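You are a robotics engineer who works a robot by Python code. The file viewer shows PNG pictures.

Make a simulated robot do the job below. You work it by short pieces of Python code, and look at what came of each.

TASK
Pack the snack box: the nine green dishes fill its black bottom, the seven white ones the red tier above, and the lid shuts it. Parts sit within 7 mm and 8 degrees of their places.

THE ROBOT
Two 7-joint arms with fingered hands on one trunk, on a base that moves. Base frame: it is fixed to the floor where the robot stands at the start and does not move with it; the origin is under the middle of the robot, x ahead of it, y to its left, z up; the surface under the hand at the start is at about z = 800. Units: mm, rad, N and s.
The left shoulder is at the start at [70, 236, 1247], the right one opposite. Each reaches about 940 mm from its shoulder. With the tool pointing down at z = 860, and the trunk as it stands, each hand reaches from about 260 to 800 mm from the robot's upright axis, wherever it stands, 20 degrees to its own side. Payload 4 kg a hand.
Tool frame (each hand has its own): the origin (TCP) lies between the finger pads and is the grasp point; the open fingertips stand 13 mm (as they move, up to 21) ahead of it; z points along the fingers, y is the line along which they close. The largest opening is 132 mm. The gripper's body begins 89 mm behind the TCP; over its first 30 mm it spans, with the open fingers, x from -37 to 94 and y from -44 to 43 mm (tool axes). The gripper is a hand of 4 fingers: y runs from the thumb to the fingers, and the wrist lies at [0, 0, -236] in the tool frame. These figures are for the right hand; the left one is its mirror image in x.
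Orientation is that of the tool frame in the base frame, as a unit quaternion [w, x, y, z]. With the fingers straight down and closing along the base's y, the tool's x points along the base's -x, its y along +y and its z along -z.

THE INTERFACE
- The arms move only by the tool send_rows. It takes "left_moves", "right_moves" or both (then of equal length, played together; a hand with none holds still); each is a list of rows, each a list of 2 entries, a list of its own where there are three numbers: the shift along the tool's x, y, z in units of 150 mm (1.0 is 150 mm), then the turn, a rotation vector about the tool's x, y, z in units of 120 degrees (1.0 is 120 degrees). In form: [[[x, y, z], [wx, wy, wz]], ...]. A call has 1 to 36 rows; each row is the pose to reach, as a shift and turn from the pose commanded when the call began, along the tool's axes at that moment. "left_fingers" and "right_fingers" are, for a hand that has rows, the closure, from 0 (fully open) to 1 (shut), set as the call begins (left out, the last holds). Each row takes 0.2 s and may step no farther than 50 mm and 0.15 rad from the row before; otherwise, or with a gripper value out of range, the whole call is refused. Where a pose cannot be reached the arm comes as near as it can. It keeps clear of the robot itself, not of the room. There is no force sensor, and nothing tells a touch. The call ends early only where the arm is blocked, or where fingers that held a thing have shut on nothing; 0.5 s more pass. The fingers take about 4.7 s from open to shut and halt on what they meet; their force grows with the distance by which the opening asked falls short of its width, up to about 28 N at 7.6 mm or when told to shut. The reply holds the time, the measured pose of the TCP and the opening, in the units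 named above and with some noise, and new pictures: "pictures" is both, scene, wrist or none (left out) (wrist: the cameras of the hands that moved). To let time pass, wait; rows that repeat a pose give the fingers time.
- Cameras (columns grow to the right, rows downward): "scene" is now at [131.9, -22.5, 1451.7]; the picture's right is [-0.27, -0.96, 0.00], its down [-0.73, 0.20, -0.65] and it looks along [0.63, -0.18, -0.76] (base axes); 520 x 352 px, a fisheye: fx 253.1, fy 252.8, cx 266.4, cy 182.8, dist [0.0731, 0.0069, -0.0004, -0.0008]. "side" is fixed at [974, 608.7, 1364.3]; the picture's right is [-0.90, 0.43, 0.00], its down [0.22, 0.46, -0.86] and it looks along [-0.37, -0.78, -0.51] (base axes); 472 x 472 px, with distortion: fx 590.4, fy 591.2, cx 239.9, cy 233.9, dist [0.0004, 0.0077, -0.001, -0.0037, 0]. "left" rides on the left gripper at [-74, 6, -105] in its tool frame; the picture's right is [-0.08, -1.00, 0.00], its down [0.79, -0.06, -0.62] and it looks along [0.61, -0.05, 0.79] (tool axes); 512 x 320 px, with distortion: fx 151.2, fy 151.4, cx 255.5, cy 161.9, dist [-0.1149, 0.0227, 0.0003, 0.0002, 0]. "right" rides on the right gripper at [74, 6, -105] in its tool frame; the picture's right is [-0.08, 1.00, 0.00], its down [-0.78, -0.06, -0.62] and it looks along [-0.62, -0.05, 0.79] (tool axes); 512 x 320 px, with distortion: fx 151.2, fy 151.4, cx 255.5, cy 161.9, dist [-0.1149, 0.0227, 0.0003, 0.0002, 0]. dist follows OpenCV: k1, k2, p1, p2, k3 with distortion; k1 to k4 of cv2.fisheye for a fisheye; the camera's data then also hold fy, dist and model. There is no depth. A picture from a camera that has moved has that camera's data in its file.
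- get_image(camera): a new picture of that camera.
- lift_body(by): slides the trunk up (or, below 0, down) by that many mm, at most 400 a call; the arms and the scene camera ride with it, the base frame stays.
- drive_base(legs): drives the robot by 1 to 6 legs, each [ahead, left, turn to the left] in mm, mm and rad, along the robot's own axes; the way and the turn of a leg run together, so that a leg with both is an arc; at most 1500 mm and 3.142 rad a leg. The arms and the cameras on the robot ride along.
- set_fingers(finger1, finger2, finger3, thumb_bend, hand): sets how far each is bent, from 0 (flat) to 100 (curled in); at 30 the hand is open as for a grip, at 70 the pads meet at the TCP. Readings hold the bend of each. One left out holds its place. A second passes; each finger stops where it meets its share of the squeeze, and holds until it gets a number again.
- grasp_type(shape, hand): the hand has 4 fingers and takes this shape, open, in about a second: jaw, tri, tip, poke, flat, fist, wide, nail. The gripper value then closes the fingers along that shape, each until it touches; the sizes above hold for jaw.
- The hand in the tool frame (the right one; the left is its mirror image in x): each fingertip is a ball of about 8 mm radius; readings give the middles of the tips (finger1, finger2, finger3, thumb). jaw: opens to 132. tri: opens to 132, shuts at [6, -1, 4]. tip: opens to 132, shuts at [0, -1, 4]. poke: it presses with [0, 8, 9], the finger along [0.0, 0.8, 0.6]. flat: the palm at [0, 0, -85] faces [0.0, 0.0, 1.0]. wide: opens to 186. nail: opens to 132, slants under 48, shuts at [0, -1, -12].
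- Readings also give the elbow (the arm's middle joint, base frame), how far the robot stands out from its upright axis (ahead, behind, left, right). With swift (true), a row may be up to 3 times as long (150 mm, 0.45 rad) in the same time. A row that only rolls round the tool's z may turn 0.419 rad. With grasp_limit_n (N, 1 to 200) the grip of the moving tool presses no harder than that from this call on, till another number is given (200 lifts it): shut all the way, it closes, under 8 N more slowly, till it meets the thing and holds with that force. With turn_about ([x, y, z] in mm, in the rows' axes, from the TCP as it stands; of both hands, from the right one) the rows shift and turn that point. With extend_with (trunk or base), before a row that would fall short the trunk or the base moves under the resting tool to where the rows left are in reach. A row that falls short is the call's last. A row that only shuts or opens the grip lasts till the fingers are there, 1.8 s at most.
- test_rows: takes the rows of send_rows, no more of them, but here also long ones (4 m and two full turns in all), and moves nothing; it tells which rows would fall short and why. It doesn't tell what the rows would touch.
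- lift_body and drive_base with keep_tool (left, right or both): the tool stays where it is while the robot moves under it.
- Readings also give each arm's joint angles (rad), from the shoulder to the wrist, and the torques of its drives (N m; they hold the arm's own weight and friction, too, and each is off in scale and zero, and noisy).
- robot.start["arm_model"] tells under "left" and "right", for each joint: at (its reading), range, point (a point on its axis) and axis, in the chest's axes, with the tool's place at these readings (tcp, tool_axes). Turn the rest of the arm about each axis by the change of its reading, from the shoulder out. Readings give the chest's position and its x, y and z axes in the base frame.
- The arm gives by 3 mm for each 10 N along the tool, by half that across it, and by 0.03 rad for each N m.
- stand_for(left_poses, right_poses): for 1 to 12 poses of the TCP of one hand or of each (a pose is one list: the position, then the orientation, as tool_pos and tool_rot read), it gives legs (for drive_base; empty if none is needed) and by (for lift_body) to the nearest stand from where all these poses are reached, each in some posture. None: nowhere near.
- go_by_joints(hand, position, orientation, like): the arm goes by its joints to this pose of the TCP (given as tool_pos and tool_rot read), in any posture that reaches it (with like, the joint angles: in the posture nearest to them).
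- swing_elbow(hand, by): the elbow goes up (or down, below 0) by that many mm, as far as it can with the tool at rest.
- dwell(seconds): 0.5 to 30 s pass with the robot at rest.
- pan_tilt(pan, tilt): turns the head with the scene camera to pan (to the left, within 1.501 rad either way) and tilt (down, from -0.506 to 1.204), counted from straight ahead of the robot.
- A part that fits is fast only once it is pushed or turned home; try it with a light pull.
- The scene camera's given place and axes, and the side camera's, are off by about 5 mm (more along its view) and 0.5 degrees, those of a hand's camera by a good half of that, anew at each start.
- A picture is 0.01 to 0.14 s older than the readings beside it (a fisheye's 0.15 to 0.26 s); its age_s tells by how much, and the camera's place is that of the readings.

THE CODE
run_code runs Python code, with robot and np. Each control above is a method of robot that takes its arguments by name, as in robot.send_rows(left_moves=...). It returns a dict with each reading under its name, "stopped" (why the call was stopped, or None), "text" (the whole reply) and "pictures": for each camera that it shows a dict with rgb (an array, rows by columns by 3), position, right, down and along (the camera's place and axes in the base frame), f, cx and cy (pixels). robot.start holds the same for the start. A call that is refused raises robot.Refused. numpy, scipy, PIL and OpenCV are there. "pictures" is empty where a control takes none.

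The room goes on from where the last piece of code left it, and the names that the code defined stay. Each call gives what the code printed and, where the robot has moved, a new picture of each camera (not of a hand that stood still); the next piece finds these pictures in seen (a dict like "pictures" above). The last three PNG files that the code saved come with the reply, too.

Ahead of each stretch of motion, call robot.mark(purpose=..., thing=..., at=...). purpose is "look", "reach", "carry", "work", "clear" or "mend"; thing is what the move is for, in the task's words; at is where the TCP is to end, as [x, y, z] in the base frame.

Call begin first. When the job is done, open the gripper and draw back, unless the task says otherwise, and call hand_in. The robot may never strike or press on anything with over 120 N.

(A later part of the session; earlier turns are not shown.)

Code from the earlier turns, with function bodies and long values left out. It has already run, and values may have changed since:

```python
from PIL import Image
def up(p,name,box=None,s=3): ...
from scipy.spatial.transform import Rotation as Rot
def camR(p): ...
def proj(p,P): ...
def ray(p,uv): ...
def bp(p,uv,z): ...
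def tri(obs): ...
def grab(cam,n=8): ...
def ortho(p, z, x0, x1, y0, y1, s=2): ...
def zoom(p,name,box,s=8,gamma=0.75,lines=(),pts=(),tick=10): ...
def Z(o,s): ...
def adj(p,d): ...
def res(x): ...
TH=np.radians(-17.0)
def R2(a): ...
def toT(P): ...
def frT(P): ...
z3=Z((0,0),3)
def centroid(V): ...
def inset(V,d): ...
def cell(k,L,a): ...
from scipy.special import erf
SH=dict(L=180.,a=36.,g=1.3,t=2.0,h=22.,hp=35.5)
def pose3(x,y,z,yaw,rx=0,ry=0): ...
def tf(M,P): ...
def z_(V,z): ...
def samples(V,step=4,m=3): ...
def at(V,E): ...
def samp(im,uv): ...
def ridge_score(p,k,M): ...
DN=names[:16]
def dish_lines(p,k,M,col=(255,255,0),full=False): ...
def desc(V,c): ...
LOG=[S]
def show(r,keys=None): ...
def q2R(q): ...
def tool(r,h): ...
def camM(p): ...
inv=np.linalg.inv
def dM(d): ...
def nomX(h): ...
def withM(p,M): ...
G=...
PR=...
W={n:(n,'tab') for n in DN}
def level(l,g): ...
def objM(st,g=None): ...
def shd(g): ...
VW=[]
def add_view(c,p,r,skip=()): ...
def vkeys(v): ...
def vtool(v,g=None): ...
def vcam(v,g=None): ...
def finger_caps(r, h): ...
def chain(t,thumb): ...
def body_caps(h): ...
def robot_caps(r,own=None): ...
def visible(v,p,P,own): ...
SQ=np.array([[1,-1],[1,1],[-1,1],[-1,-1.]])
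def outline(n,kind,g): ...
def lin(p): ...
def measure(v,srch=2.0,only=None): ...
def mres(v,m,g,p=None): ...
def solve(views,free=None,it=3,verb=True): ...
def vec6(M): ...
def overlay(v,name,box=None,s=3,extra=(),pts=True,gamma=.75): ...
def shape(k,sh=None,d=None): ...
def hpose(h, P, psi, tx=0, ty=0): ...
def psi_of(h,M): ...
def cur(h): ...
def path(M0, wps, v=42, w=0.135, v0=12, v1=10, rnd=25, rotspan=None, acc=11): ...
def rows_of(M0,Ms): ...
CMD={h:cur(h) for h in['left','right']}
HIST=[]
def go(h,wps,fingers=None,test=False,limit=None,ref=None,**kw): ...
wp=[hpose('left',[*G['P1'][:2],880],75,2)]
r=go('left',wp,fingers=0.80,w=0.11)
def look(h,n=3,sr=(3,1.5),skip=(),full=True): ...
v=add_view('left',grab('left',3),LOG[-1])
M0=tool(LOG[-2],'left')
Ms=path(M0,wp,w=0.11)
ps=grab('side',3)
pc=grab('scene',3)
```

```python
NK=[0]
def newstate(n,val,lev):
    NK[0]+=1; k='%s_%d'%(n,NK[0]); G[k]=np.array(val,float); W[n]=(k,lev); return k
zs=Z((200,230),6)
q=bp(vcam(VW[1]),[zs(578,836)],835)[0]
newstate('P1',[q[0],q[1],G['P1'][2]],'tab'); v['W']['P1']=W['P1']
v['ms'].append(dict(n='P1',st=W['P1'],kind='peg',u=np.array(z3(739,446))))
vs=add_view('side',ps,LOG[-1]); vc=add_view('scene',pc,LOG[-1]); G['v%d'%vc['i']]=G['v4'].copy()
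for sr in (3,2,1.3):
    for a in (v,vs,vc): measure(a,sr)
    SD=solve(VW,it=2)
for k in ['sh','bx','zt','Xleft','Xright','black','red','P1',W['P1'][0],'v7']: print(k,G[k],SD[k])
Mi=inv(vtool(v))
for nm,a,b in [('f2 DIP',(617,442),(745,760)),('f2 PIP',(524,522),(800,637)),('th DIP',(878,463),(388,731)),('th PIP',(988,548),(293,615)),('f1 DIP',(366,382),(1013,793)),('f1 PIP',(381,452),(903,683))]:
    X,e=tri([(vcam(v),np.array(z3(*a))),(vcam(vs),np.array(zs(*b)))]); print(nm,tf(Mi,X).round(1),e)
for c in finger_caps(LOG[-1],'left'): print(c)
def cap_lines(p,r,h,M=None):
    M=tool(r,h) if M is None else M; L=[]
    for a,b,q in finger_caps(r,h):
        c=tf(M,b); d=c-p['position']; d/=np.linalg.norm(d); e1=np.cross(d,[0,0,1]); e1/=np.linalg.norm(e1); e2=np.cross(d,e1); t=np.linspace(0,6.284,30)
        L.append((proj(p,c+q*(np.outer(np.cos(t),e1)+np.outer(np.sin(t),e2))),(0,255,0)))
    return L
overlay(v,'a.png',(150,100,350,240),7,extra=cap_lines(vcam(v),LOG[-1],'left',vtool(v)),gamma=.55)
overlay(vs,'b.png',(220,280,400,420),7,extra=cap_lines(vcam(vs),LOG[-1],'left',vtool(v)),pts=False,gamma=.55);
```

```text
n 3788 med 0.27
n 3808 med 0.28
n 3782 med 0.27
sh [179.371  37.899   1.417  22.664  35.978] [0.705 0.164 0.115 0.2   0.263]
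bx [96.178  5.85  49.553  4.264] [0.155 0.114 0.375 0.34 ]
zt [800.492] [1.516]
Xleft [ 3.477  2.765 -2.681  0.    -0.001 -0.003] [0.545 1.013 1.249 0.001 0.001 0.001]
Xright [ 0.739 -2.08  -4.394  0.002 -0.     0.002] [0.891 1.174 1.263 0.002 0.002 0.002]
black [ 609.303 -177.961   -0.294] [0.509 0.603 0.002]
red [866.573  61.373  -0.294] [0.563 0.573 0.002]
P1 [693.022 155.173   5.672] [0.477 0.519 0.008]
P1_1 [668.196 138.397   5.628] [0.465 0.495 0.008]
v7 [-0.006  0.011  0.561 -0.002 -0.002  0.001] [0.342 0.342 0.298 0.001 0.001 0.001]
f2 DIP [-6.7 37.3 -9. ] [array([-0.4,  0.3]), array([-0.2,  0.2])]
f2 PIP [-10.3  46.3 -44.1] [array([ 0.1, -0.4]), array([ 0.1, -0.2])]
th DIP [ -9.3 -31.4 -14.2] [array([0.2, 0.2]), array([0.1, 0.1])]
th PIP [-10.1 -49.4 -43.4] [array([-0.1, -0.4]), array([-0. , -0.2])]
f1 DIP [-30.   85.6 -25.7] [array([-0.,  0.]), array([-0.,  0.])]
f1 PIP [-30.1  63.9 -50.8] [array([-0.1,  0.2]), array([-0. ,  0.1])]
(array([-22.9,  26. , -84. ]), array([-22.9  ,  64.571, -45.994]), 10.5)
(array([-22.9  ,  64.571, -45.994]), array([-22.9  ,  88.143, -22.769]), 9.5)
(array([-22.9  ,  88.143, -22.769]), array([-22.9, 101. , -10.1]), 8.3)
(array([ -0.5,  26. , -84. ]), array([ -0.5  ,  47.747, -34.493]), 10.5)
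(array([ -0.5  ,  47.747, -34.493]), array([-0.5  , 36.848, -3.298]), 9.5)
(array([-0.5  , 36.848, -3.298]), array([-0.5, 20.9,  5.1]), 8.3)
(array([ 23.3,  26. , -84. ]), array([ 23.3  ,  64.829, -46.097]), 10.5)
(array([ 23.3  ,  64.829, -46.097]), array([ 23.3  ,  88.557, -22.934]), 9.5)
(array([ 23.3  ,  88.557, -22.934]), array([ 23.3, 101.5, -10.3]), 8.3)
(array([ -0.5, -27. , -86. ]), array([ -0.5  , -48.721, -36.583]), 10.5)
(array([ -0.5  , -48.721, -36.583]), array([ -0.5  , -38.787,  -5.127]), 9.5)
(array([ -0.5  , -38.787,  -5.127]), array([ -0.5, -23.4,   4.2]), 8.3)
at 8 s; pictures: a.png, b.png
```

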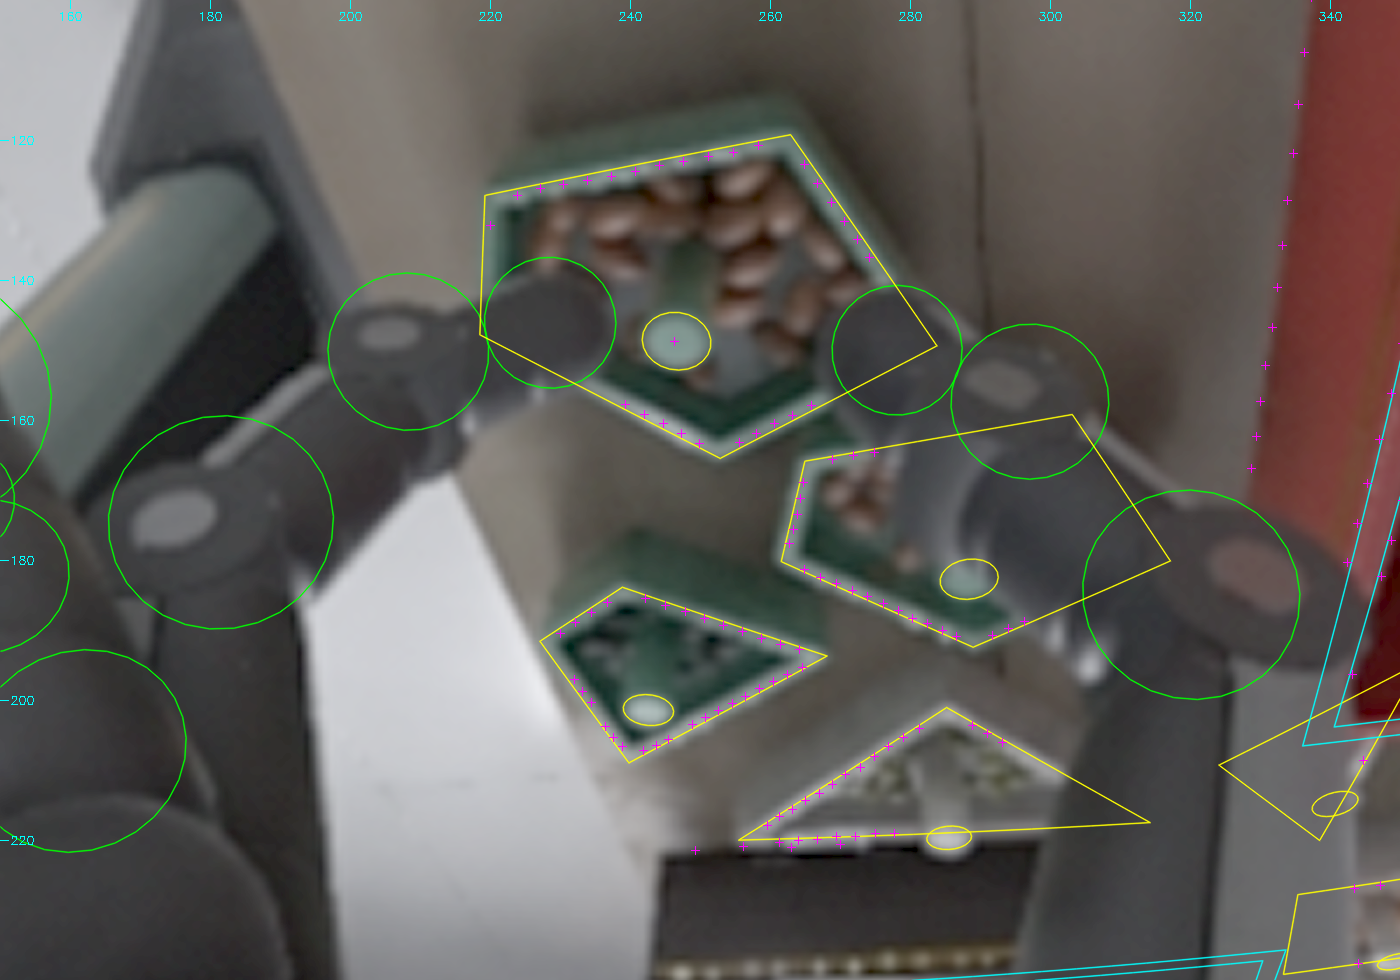

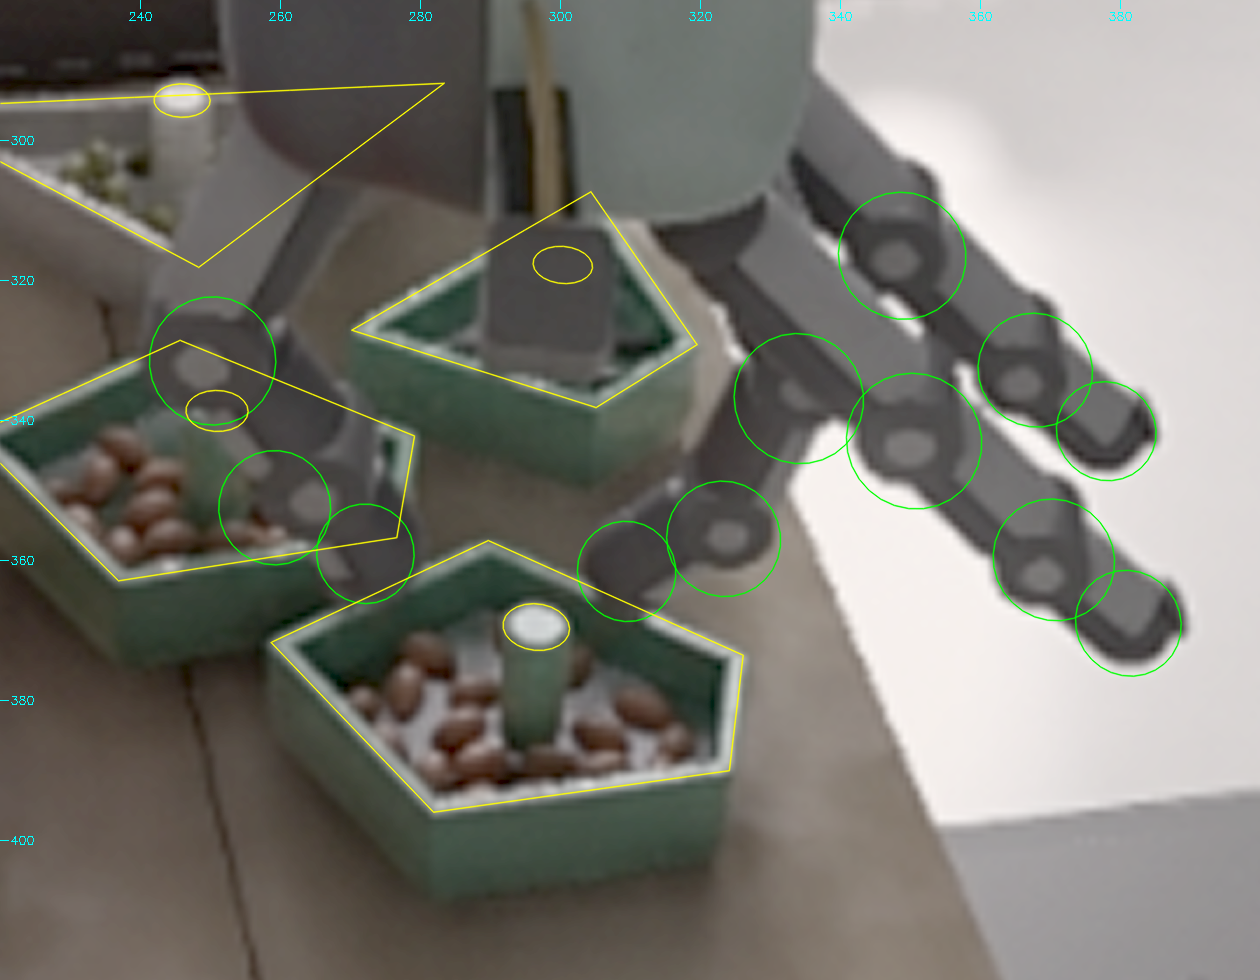

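```python
FG=dict(b=(30,-88),l=(50.5,33,21.5),tb=(-29,-88),tl=(49,34,20))
def chain(t,thumb):
    b=np.array(FG['tb' if thumb else 'b'],float); l=np.array(FG['tl' if thumb else 'l'],float); sg=-1 if thumb else 1
    d=t[1:]-b; qs=np.linspace(0,1.4,141); A=np.stack([0*qs,qs,qs*(0.86 if thumb else 1.9)],1)
    E=(l*np.exp(-1j*sg*A)).sum(1); q=np.argmin(np.abs(np.abs(E)-np.hypot(*d)))
    pts=np.cumsum(l*np.exp(-1j*sg*A[q]))*(complex(d[1],d[0])/E[q]); P=[np.r_[t[0],b]]+[np.array([t[0],b[0]+z.imag,b[1]+z.real]) for z in pts]
    return [(P[0],P[1],11 if thumb else 10),(P[1],P[2],10 if thumb else 9),(P[2],P[3],9 if thumb else 8)]
for c in finger_caps(LOG[-1],'left'): print(c)
for a in VW: a.pop('caps',None)
ims=[]
for a,h,j in [(VW[7],'left',0),(VW[7],'left',1),(VW[7],'left',3),(VW[2],'left',0),(VW[2],'left',3),(VW[8],'left',0),(VW[8],'left',2),(VW[1],'left',3),(VW[1],'left',0),(VW[1],'right',1),(VW[9],'left',0),(VW[9],'left',2),(VW[3],'right',0),(VW[3],'right',3),(VW[6],'right',3)]:
    M=vtool(a) if a['c']==h else vtool(VW[7]) if a['i']>7 else tool(a['r'],h); p=vcam(a); u=proj(p,tf(M,a['r'][h+'_fingertips'][j])).round().astype(int)
    ims.append(zoom(p,None,(u[0]-15,u[1]-15,u[0]+15,u[1]+15),10,gamma=.55,lines=cap_lines(p,a['r'],h,M)[3*j+2:3*j+3],tick=0))
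Image.fromarray(np.vstack([np.hstack(ims[i:i+5]) for i in(0,5,10)])).save('a.png')
```

```text
(array([-22.9,  30. , -88. ]), array([-22.9  ,  64.148, -50.534]), 10)
(array([-22.9  ,  64.148, -50.534]), array([-22.9  ,  86.462, -26.051]), 9)
(array([-22.9  ,  86.462, -26.051]), array([-22.9, 101. , -10.1]), 8)
(array([ -0.5,  30. , -88. ]), array([ -0.5  ,  47.047, -40.369]), 10)
(array([ -0.5  ,  47.047, -40.369]), array([-0.5  , 37.394, -8.75 ]), 9)
(array([-0.5  , 37.394, -8.75 ]), array([-0.5, 20.9,  5.1]), 8)
(array([ 23.3,  30. , -88. ]), array([ 23.3  ,  64.388, -50.63 ]), 10)
(array([ 23.3  ,  64.388, -50.63 ]), array([ 23.3 ,  86.86, -26.21]), 9)
(array([ 23.3 ,  86.86, -26.21]), array([ 23.3, 101.5, -10.3]), 8)
(array([ -0.5, -29. , -88. ]), array([ -0.5  , -48.863, -43.246]), 11)
(array([ -0.5  , -48.863, -43.246]), array([ -0.5  , -31.328, -14.146]), 10)
(array([ -0.5  , -31.328, -14.146]), array([ -0.5, -23.4,   4.2]), 9)
at 8 s; pictures: a.png
```

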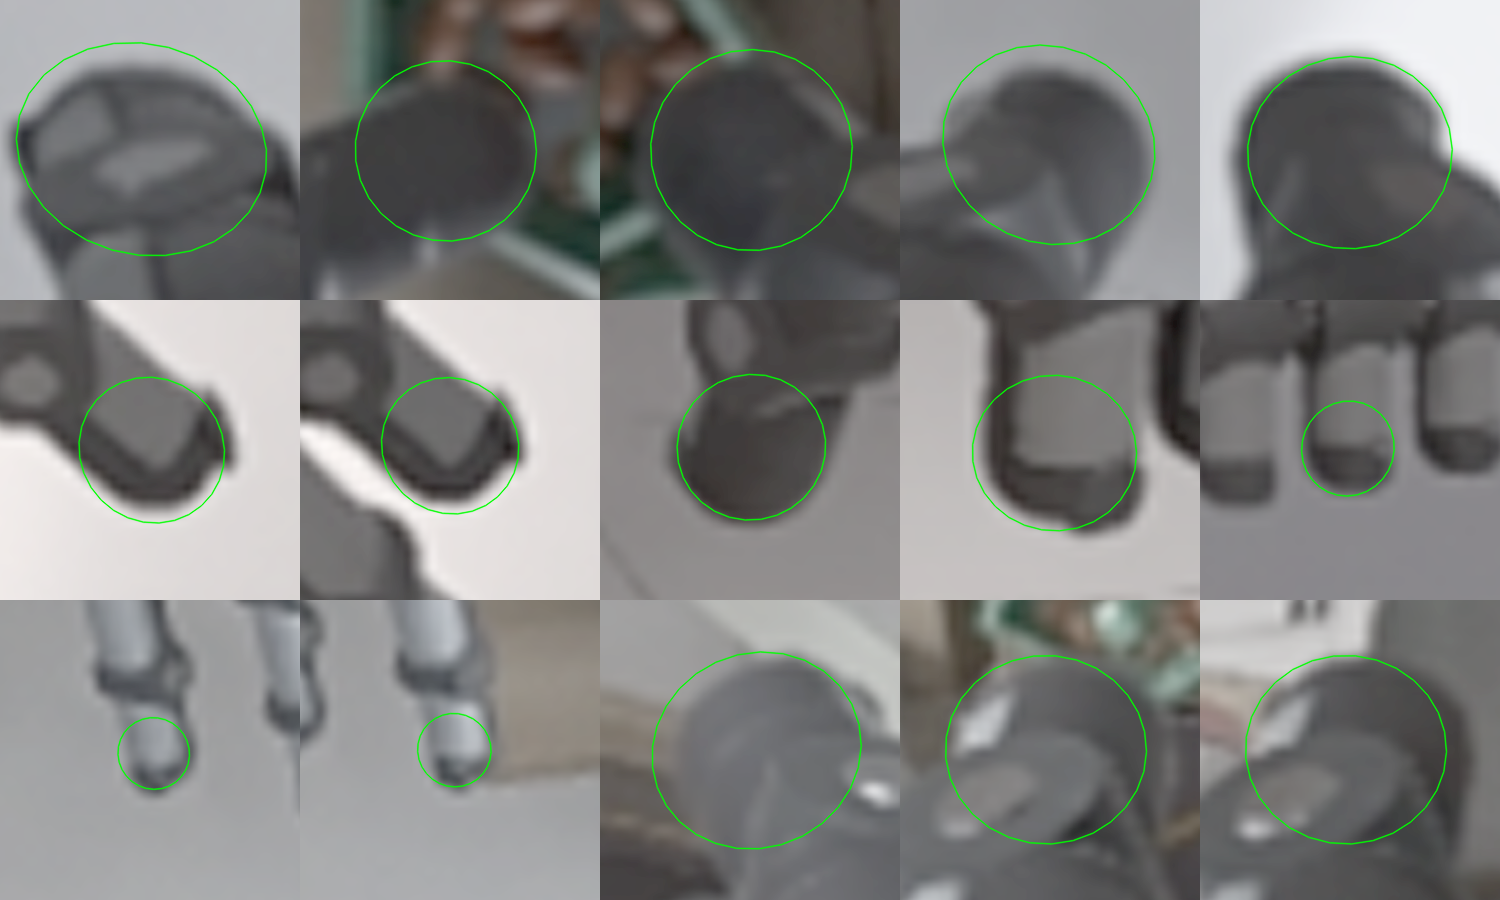

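```python
PR['zt']=(np.array([800.]),np.array([.5])); SD=solve(VW,it=2)
GP=np.array([0,-0.7,4.5]); GH=30.5
def gpose(h,P,psi,tx=2,ty=0):
    M=hpose(h,[0,0,0],psi,tx,ty); M[:3,3]=np.array(P)-M[:3,:3]@GP; return M
def up_(M,dz): M=M.copy(); M[2,3]+=dz; return M
def peg(n,hh=None): return tf(objM(W[n]),[0,0,GH if hh is None else hh])
Mg=gpose('left',peg('P1'),75)
robot.mark(purpose='reach',thing='green dish',at=Mg[:3,3].round().tolist())
r=go('left',[up_(Mg,22),Mg],v=16,v1=5,rnd=12)
v=look('left')
print('peg in tool',tf(inv(vtool(v)),peg('P1')))
overlay(v,'a.png',(150,40,350,200),6,extra=cap_lines(vcam(v),LOG[-1],'left',vtool(v)),gamma=.55);
```

```text
n 3782 med 0.27
7 rows; stopped None T [600.5 328.  834.5] psi 75.0 err [ 2.5 -0.6 -0.6] [ 0.25 -0.05 -0.01] vs cmd [-1.8  0.4  2. ] [-0.27  0.12  0.06]
  width 27.1 tips [[-22.9, 101.0, -10.1], [-0.5, 20.9, 5.1], [23.3, 101.5, -10.3], [-0.5, -23.4, 4.2]] q [1.752, 0.939, -2.182, 2.295, -1.166, -0.19, -0.553]
view 10 [ 0.242  0.376  0.119 -0.001  0.001  0.   ] X [ 3.057  2.288 -2.477  0.    -0.001 -0.003] [0.479 0.508 0.629 0.001 0.001 0.001] zt [800.056] [0.481]
peg in tool [0.129 1.361 3.891]
at 9 s; pictures: scene, left, side, a.png
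```

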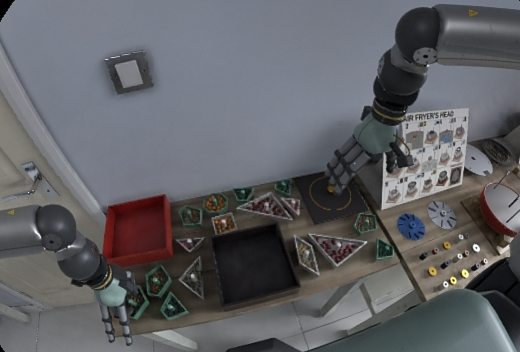

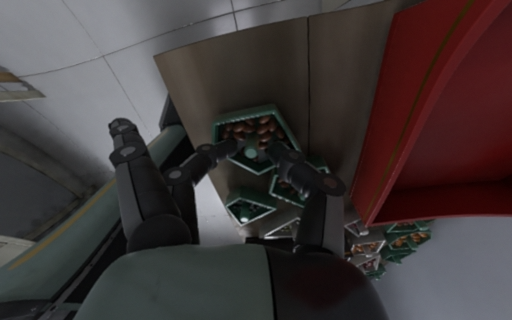

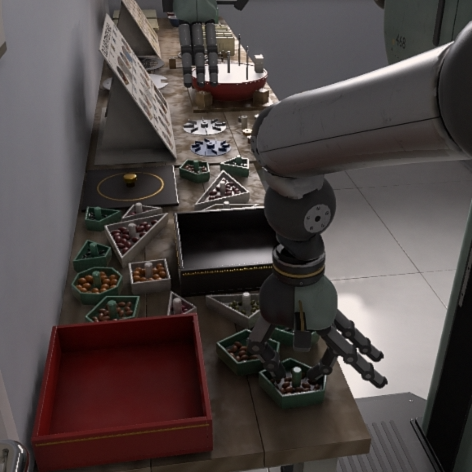

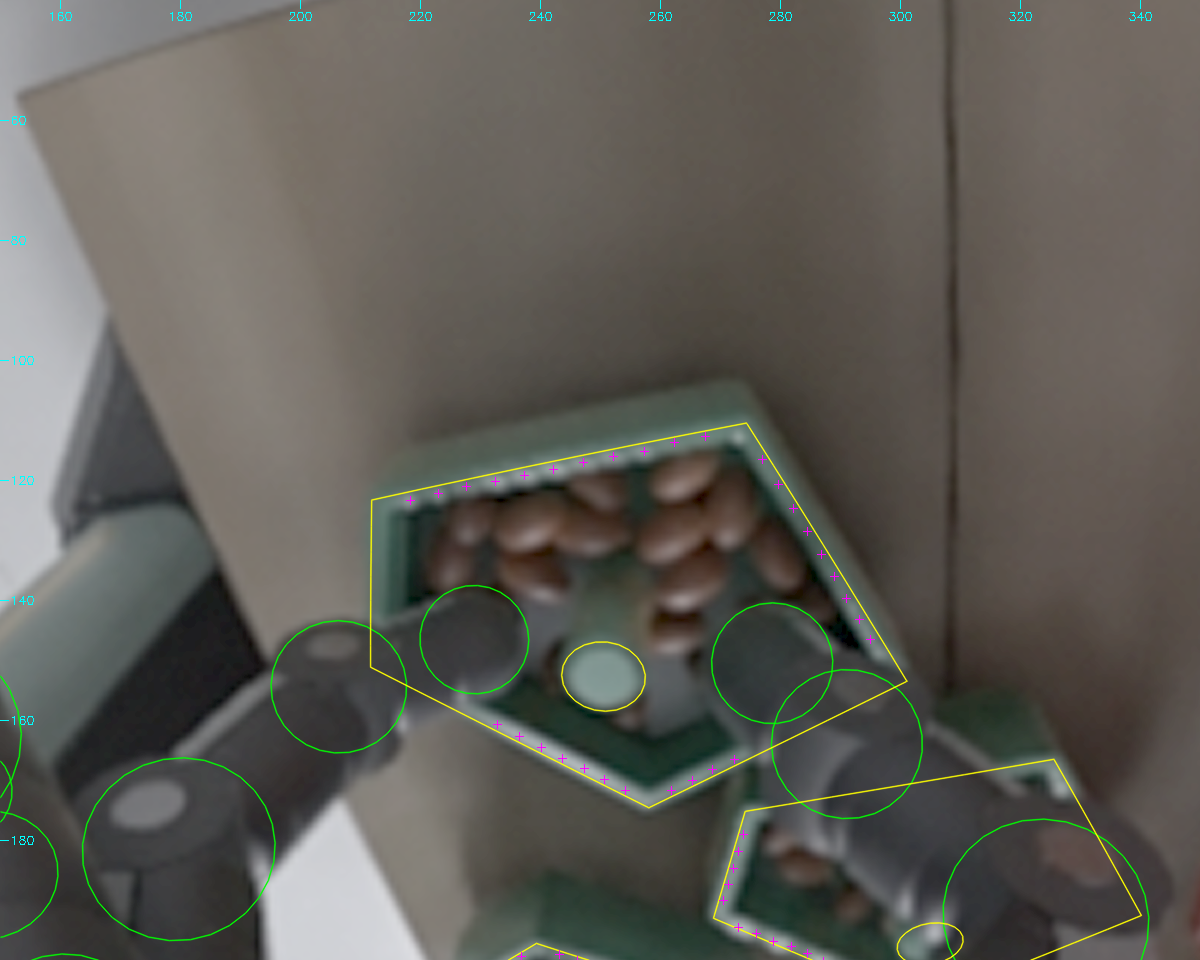

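```python
def grip(h,c,limit=None):
    a={h+'_moves':[[[0,0,0],[0,0,0]]],h+'_fingers':c}
    if limit: a['grasp_limit_n']=limit
    r=robot.send_rows(**a); LOG.append(r); print('grip',r['stopped'],r['clock'],r[h+'_grip_width'],r[h+'_fingertips'],toT(r[h+'_tool_pos']).round(1)); return r
def free6(M):
    yaw=np.arctan2(M[1,0]-M[0,1],M[0,0]+M[1,1]); rv=(Rot.from_matrix(M[:3,:3])*Rot.from_rotvec([0,0,-yaw])).as_rotvec()
    return np.r_[M[:3,3],yaw,rv[:2]]
HELD={}
def look_held(h,n,sr=(4,2,1.3),nimg=3,cams=()):
    k=newstate(n,free6(cur(h)@HELD[h]),'free'); PR[k]=(G[k].copy(),np.array([3,3,1.5,.1,.05,.05]))
    vs=[add_view(c,grab(c,nimg),LOG[-1]) for c in (h,)+tuple(cams)]; v=vs[0]
    for a in vs:
        if a['c']=='scene': G['v%d'%a['i']]=G['v9'].copy()
    for s_ in sr:
        for a in vs: measure(a,s_)
        sd=solve(vs,free=[k]+['v%d'%a['i'] for a in vs],it=3,verb=False)
    new=inv(vtool(v))@objM(W[n]); d=vec6(inv(HELD[h])@new); HELD[h]=new
    print('held',n,'T',toT(G[k][:3]).round(1),'yaw',(np.degrees(G[k][3]-TH)%360).round(1),'tilt',np.degrees(G[k][4:]).round(1),'sd',sd[k][:3].round(2),np.degrees(sd[k][3:]).round(2),'| change in hand',d[:3].round(1),np.degrees(d[3:]).round(1),'peg in tool',tf(new,[0,0,GH]).round(1),'dv',G['v%d'%v['i']])
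    return v
HELD['left']=inv(vtool(v))@objM(W['P1'])
r=grip('left',1.0,15)
v=look_held('left','P1',cams=['side'])
overlay(v,'a.png',(150,60,350,200),6,extra=cap_lines(vcam(v),LOG[-1],'left',vtool(v)),gamma=.55);
```

```text
grip None 11.0 8.5 [[-22.9, 91.3, -2.6], [0.0, 11.9, 5.3], [23.3, 89.7, -2.6], [0.1, -12.2, 2.3]] [600.5 328.3 834.6]
held P1 T [598.9 328.5 800.2] yaw 338.2 tilt [-0.1 -0.4] sd [0.35 0.45 0.42] [0.56 0.52 0.64] | change in hand [0.3 0.3 0.5] [ 0.2 -0.4 -1.3] peg in tool [-0.   1.3  3.4] dv [ 0.293  0.357  0.549 -0.001  0.001  0.   ]
at 11 s; pictures: scene, left, side, a.png
```

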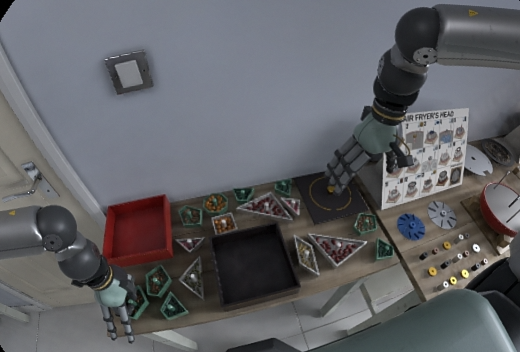

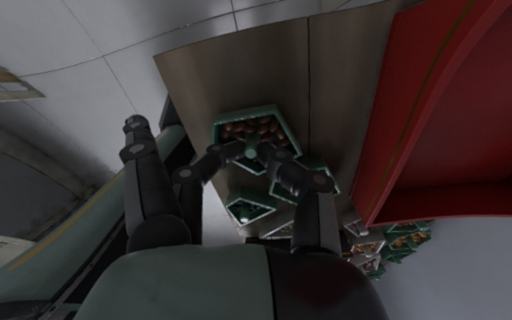

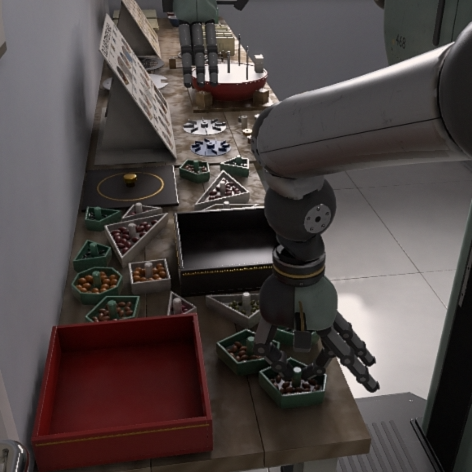

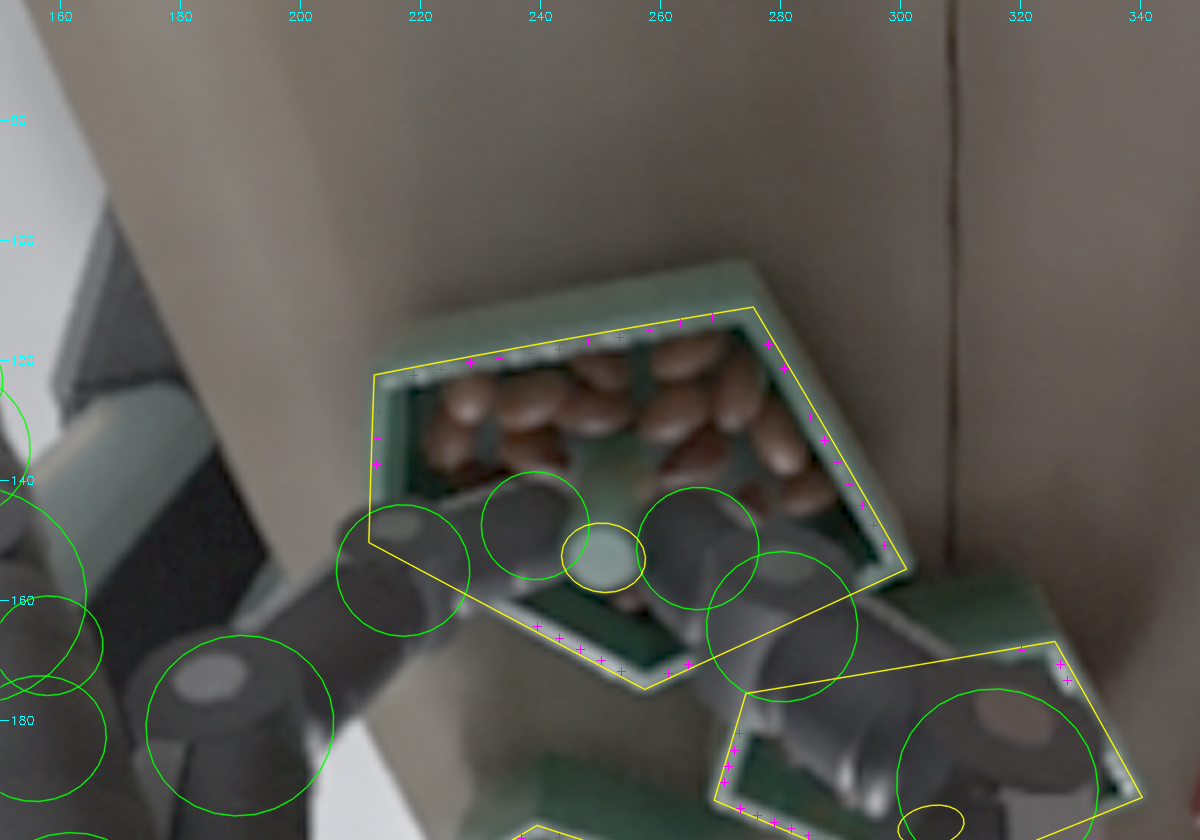

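```python
def slot_green(k,deg,out=0):
    c=inset(cell(k,SH['L'],SH['a']),SH['g']).mean(0); a=np.radians(deg); q=R2(a)@(c+[out,0])
    return objM(W['black'])@pose3(q[0],q[1],G['fl'][0],a)
def atz(M,z): M=M.copy(); M[2,3]=z; return M
def carry(h,n,Dt,zc,zh,**kw):
    D0_=cur(h)@HELD[h]; Hi=inv(HELD[h])
    return go(h,[atz(D0_,zc)@Hi,atz(Dt,zc)@Hi,atz(Dt,zh)@Hi],**{**dict(v=34,v0=9,v1=9,rnd=22),**kw})
Dt=slot_green('P',45,-2)
carry('left','P1',Dt,875,858,test=True)
robot.mark(purpose='carry',thing='green dish',at=(Dt@inv(HELD['left']))[:3,3].round().tolist())
r=carry('left','P1',Dt,875,858)
v=look_held('left','P1',cams=['side','scene'])
overlay(v,'a.png',(60,0,440,250),4,gamma=.5)
zoom(v['p'],'b.png',(60,0,440,250),4,gamma=.45,tick=20);
```

```text
15 every row is in reach
left fingertips at the last pose, as now bent (base frame): [[589.0, -175.0, 897.0], [666.0, -149.0, 886.0], [616.0, -212.0, 896.0], [686.0, -135.0, 887.0]]
15 rows; stopped None T [689.4  62.  890.1] psi 142.0 err [ 1.  -0.7 -1.7] [0.1  0.03 0.01] vs cmd [-0.5  0.3  1.7] [-0.17  0.15  0.07]
  width 8.4 tips [[-23.1, 86.9, 0.5], [0.0, 11.9, 5.3], [22.4, 86.1, 1.0], [0.1, -12.2, 2.3]] q [1.742, 0.188, -1.904, 1.827, -1.203, 0.11, 0.963]
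held P1 T [686.4  62.7 856.9] yaw 44.6 tilt [ 0.6 -0.4] sd [0.37 0.33 0.37] [0.48 0.53 0.71] | change in hand [-0.5  1.1  0.5] [ 0.3 -0.5 -0.7] peg in tool [-1.1  2.   2.9] dv [-1.655 -0.477 -0.059  0.001  0.    -0.002]
at 15 s; pictures: scene, left, side, a.png, b.png
```

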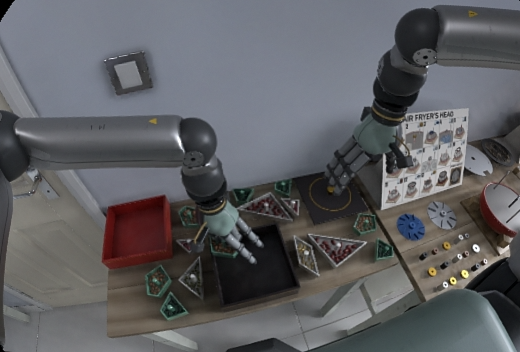

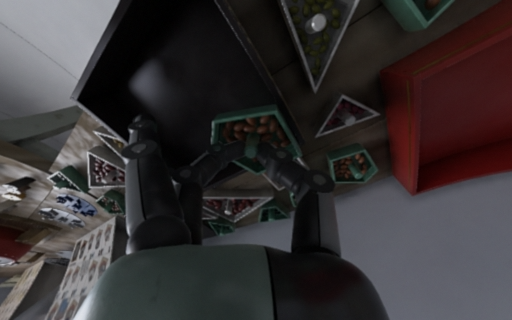

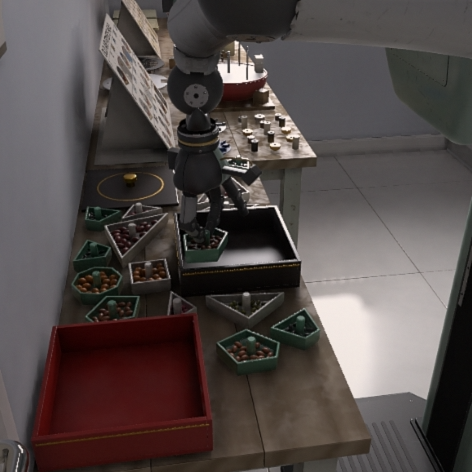

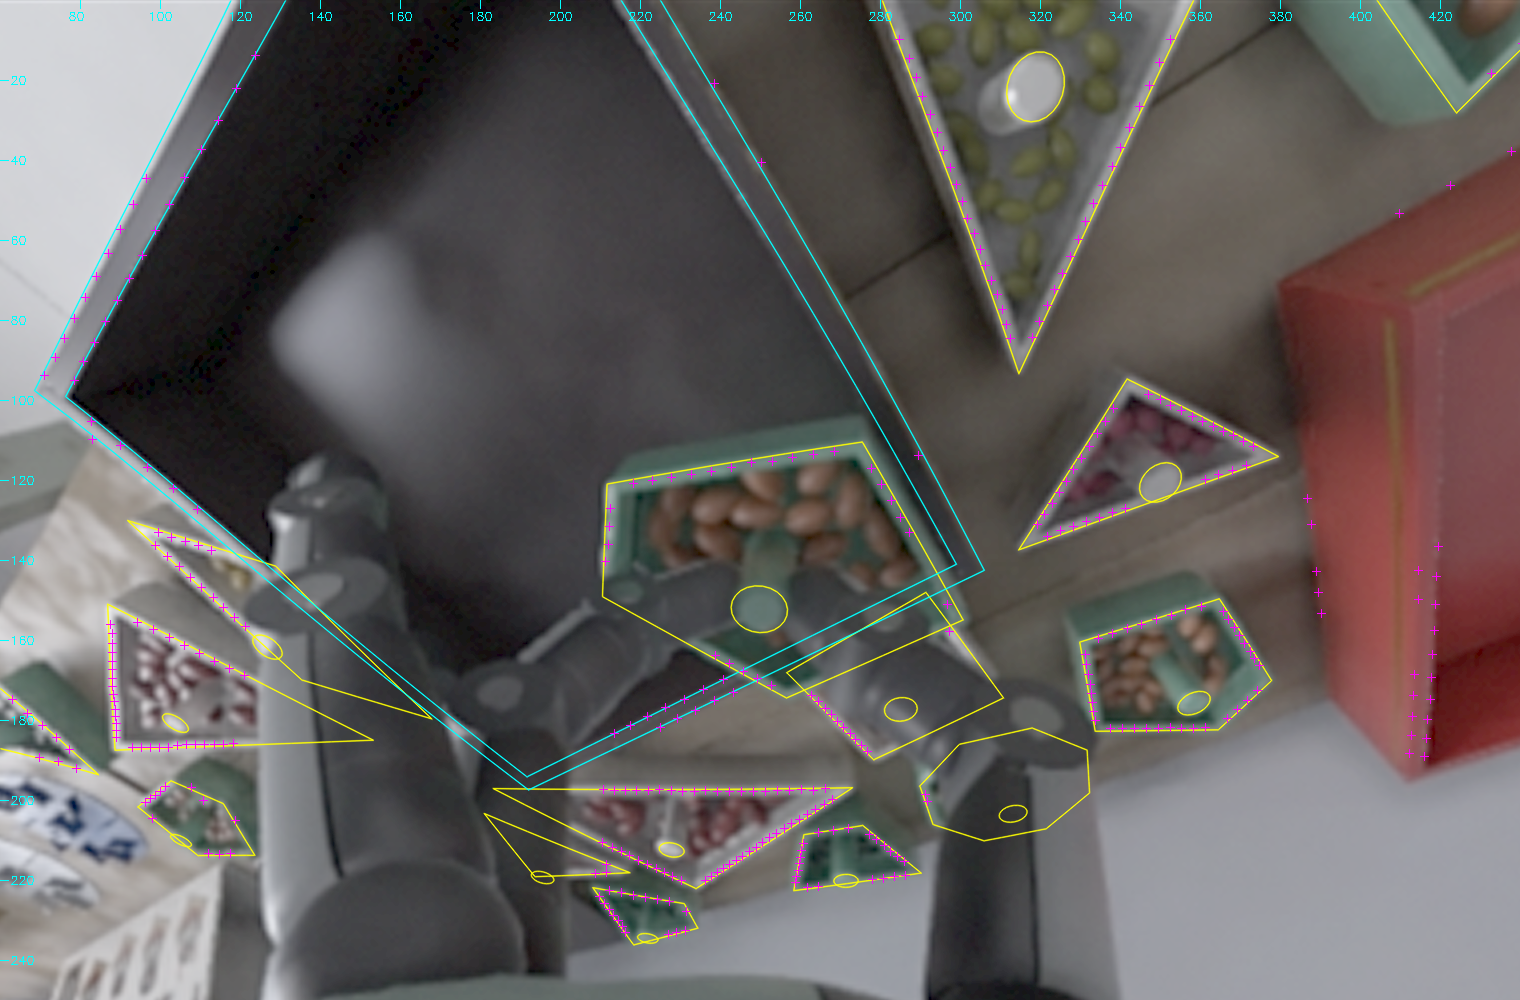

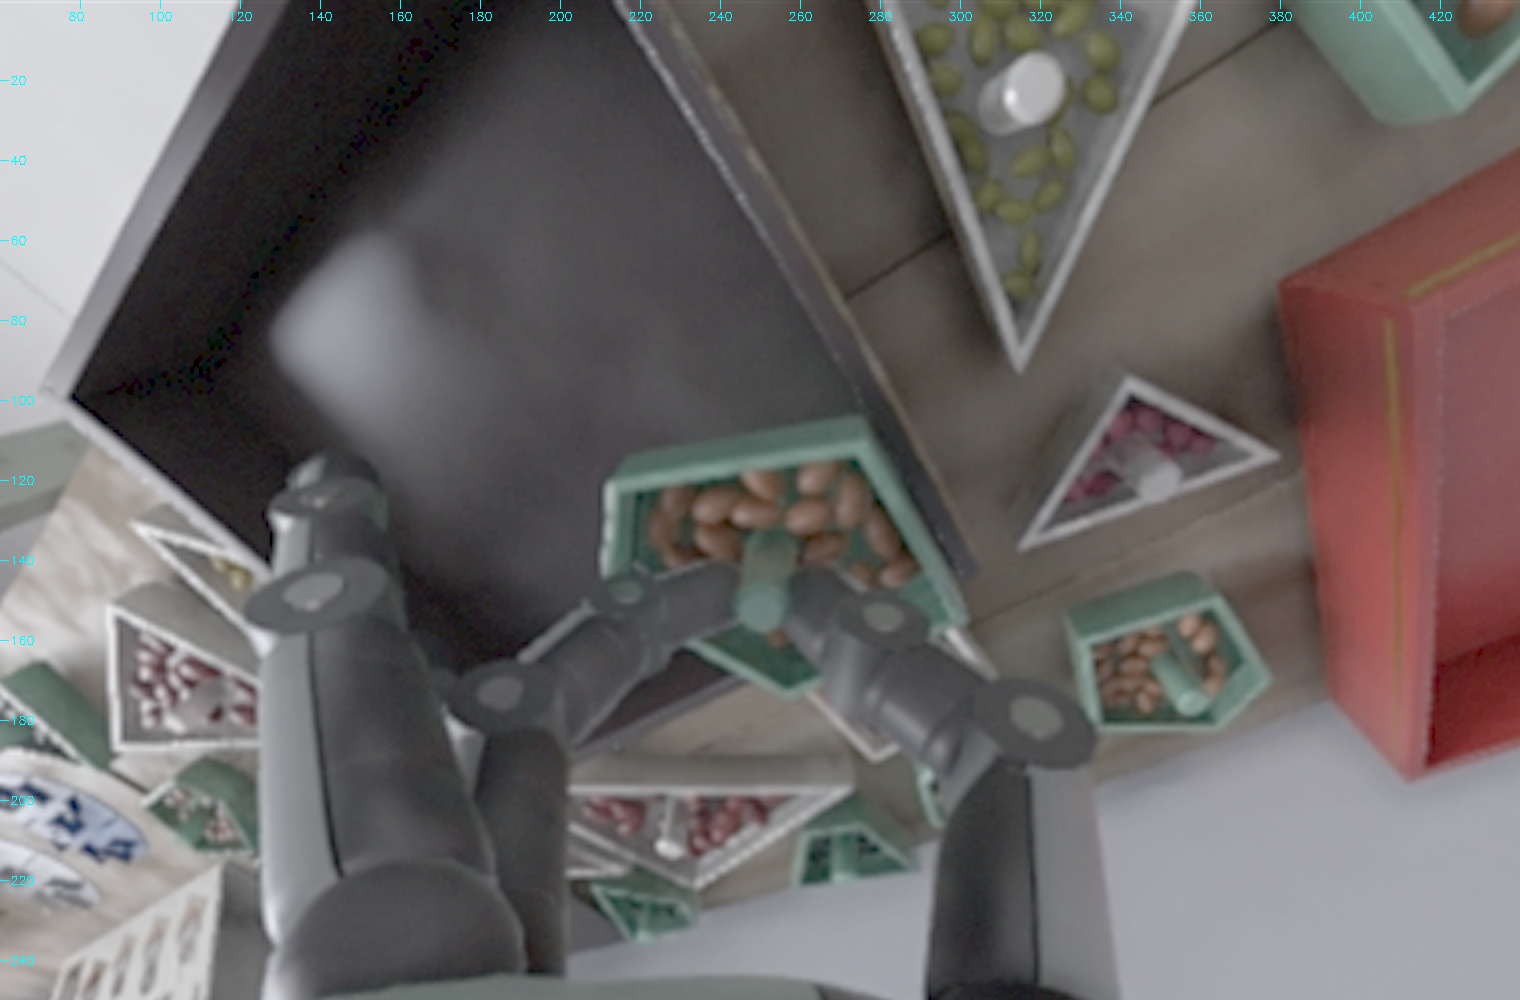

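```python
G['pr']=np.array([6.,2.]); PR['pr']=(np.array([6.,2.]),np.array([.3,.3]))
CIRC=np.c_[np.cos(np.arange(24)*np.pi/12),np.sin(np.arange(24)*np.pi/12)]
def shd(g): s=g['sh']; return dict(L=s[0],a=s[1],g=s[2],t=2.0,h=s[3],hp=s[4])
def outline(n,kind,g):
    if n in('black','red'):
        b=g['bx']
        return {'out':(SQ*b[0],b[2]),'in':(SQ*(b[0]-b[1]),b[2]),'bot':(SQ*b[0],0),'flo':(SQ*(b[0]-b[1]),g['fl'][int(n=='red')])}[kind]
    s=shd(g)
    if kind=='top': return CIRC*g['pr'][0],s['hp']
    if kind=='bot': return shape(n[0],s,0),0
    return shape(n[0],s),s['h']
def measure(v,srch=2.0,only=None):
    p=vcam(v); v['ms']=[m for m in v['ms'] if m['kind']=='peg' or (only is not None and m['n'] not in only)]
    for n,st in v['W'].items():
        if only is not None and n not in only: continue
        M=objM(st); box=n in('black','red'); dist=np.linalg.norm(M[:3,3]-p['position']); px=dist/p['f']
        for kind in (['out','in','bot','flo'] if box else ['rim']+(['top','bot'] if px<1.5 and srch<2.5 else [])):
            im=lin(v['p']) if kind=='rim' else v['p']['rgb']
            V,z=outline(n,kind,G)
            E=np.c_[np.arange(0,24,2),np.full(12,.5)] if kind=='top' else samples(V,max(3,2.5*px)*(2 if box else 1),max(4,3*px)*(1.7 if n[0] in 'BMSGbr' else 1))
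            P,T=at(V,E); N=np.c_[T[:,1],-T[:,0]]
            Pw=tf(M,z_(P,z))
            ok=visible(v,p,tf(M,z_(P-(2*N if kind=='flo' else 0),z+(1 if kind in('top','flo') else 0))),n)
            facing=((p['position']-Pw)*(z_(N,0)@M[:3,:3].T)).sum(1)/np.linalg.norm(p['position']-Pw,axis=1)
            if kind=='bot': ok&=facing>(0.15 if box else .25)
            if kind=='flo': ok&=facing<-0.15
            if not ok.any(): continue
            E,P,T,N,Pw=E[ok],P[ok],T[ok],N[ok],Pw[ok]
            u=proj(p,Pw); t=proj(p,tf(M,z_(P+T,z)))-u; t/=np.linalg.norm(t,axis=1)[:,None]; nn=np.c_[t[:,1],-t[:,0]]
            sc_=((proj(p,tf(M,z_(P+N,z)))-u)*nn).sum(1); nn*=np.sign(sc_)[:,None]; sc_=np.abs(sc_)
            offs=np.arange(-srch,srch+.01,.1); k=np.linspace(-1,1,15); sg=0.75*np.sqrt(2)
            if kind=='rim':
                w=2*sc_; xs=k[None]*(w/2+1.9)[:,None]; a=.5+.5*erf((xs+w[:,None]/2)/sg); b=.5+.5*erf((xs-w[:,None]/2)/sg); B=np.stack([1-a,a-b,b],-1)
                Pi=np.linalg.pinv(B); f=Pi[:,1]-.5*(Pi[:,0]+Pi[:,2])
            else:
                xs=k[None]*np.full((len(u),1),1.8); a=.5+.5*erf(xs/sg); B=np.stack([1-a,a],-1); Pi=np.linalg.pinv(B); f=xs*np.exp(-xs**2/1.2); f/=np.abs(f).sum(1)[:,None]/2
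            Rr=srch+np.abs(xs).max()+.2; gx=np.arange(-Rr,Rr+.2,.2)
            prof=np.mean([samp(im,u[:,None]+nn[:,None]*gx[None,:,None]+t[:,None]*j) for j in((-.6,0,.6) if kind=='top' else (-1.4,-.7,0,.7,1.4))],0)
            ix=(offs[None,:,None]+xs[:,None,:]+Rr)/.2; i0=np.clip(ix.astype(int),0,len(gx)-2); fr=(ix-i0)[...,None]; ar=np.arange(len(u))[:,None,None]
            Y=prof[ar,i0]*(1-fr)+prof[ar,i0+1]*fr
            co=np.einsum('nbk,nokc->nobc',Pi,Y); resp=np.einsum('nk,nokc->noc',f,Y); ar=np.arange(len(u))
            if kind=='rim':
                Yg=Y[...,1]; cg=co[...,1]; rs=((Yg-np.einsum('nkb,nob->nok',B,cg))**2).mean(-1)**.5
                con=cg[...,1]-np.maximum(cg[...,0],cg[...,2]); rg=resp[...,1]; j0=rg.argmax(1)
                cost=rs/np.maximum(rg,1)+10*(np.abs(offs[None]-offs[j0][:,None])>.8)+10*(con<-1); j=cost.argmin(1)
                good=(rg[ar,j]>7)&(con[ar,j]>1)&(j0>1)&(j0<len(offs)-2)&(cost[ar,j]<.14)
                cc=co[ar,j,1]
                if n[0] in 'KPO': good&=cc[:,1]>cc[:,0]-3
                wt=np.clip(con[ar,j]/12,.35,1)
            else:
                rg=np.linalg.norm(resp,axis=-1)/1.7; j=rg.argmax(1)
                good=(rg[ar,j]>3.5)&(j>1)&(j<len(offs)-2)&((sc_*5>2.6)|(kind not in('in','out'))); wt=np.clip(rg[ar,j]/12,.3,1)*(.6 if kind in('bot','flo') else 1)
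            if good.any(): v['ms'].append(dict(n=n,st=st,kind=kind,E=E[good],u=(u+nn*offs[j][:,None])[good],nn=nn[good],w=wt[good],sc=sc_[good]))
for a in VW: measure(a,2.0)
SD=solve(VW,it=3)
for a in VW: measure(a,1.3)
SD=solve(VW,it=3)
for k in ['sh','bx','fl','zt','Xleft','Xright','side','black','red',W['P1'][0]]+['v%d'%a['i'] for a in VW if a['c'] in('left','right')]: print(k,G[k],SD[k])
def resid(views):
    acc={}
    for a in views:
        for m in a['ms']:
            if m['kind']!='peg': acc.setdefault((a['c'],m['n'] if m['n'] in('black','red') else 'dish',m['kind']),[]).extend(-mres(a,m,G)*.35/m['w']/m['sc'])
    for k,x in sorted(acc.items()): print(k,len(x),np.percentile(x,[25,50,75]).round(2))
resid(VW)
overlay(v,'a.png',(60,0,440,250),4,gamma=.5);
```

```text
n 7337 med 0.29
n 7204 med 0.29
sh [179.764  37.958   1.444  22.612  35.55 ] [0.547 0.13  0.088 0.115 0.146]
bx [96.604  6.185 49.767  4.425] [0.106 0.055 0.13  0.164]
Traceback (most recent call last):
  File "code22", line 59, in <module>
    for k in ['sh','bx','fl','zt','Xleft','Xright','side','black','red',W['P1'][0]]+['v%d'%a['i'] for a in VW if a['c'] in('left','right')]: print(k,G[k],SD[k])
                                                                                                                                                          ~~^^^
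KeyError: 'fl'
at 15 s; pictures: none, as the robot has not moved
```

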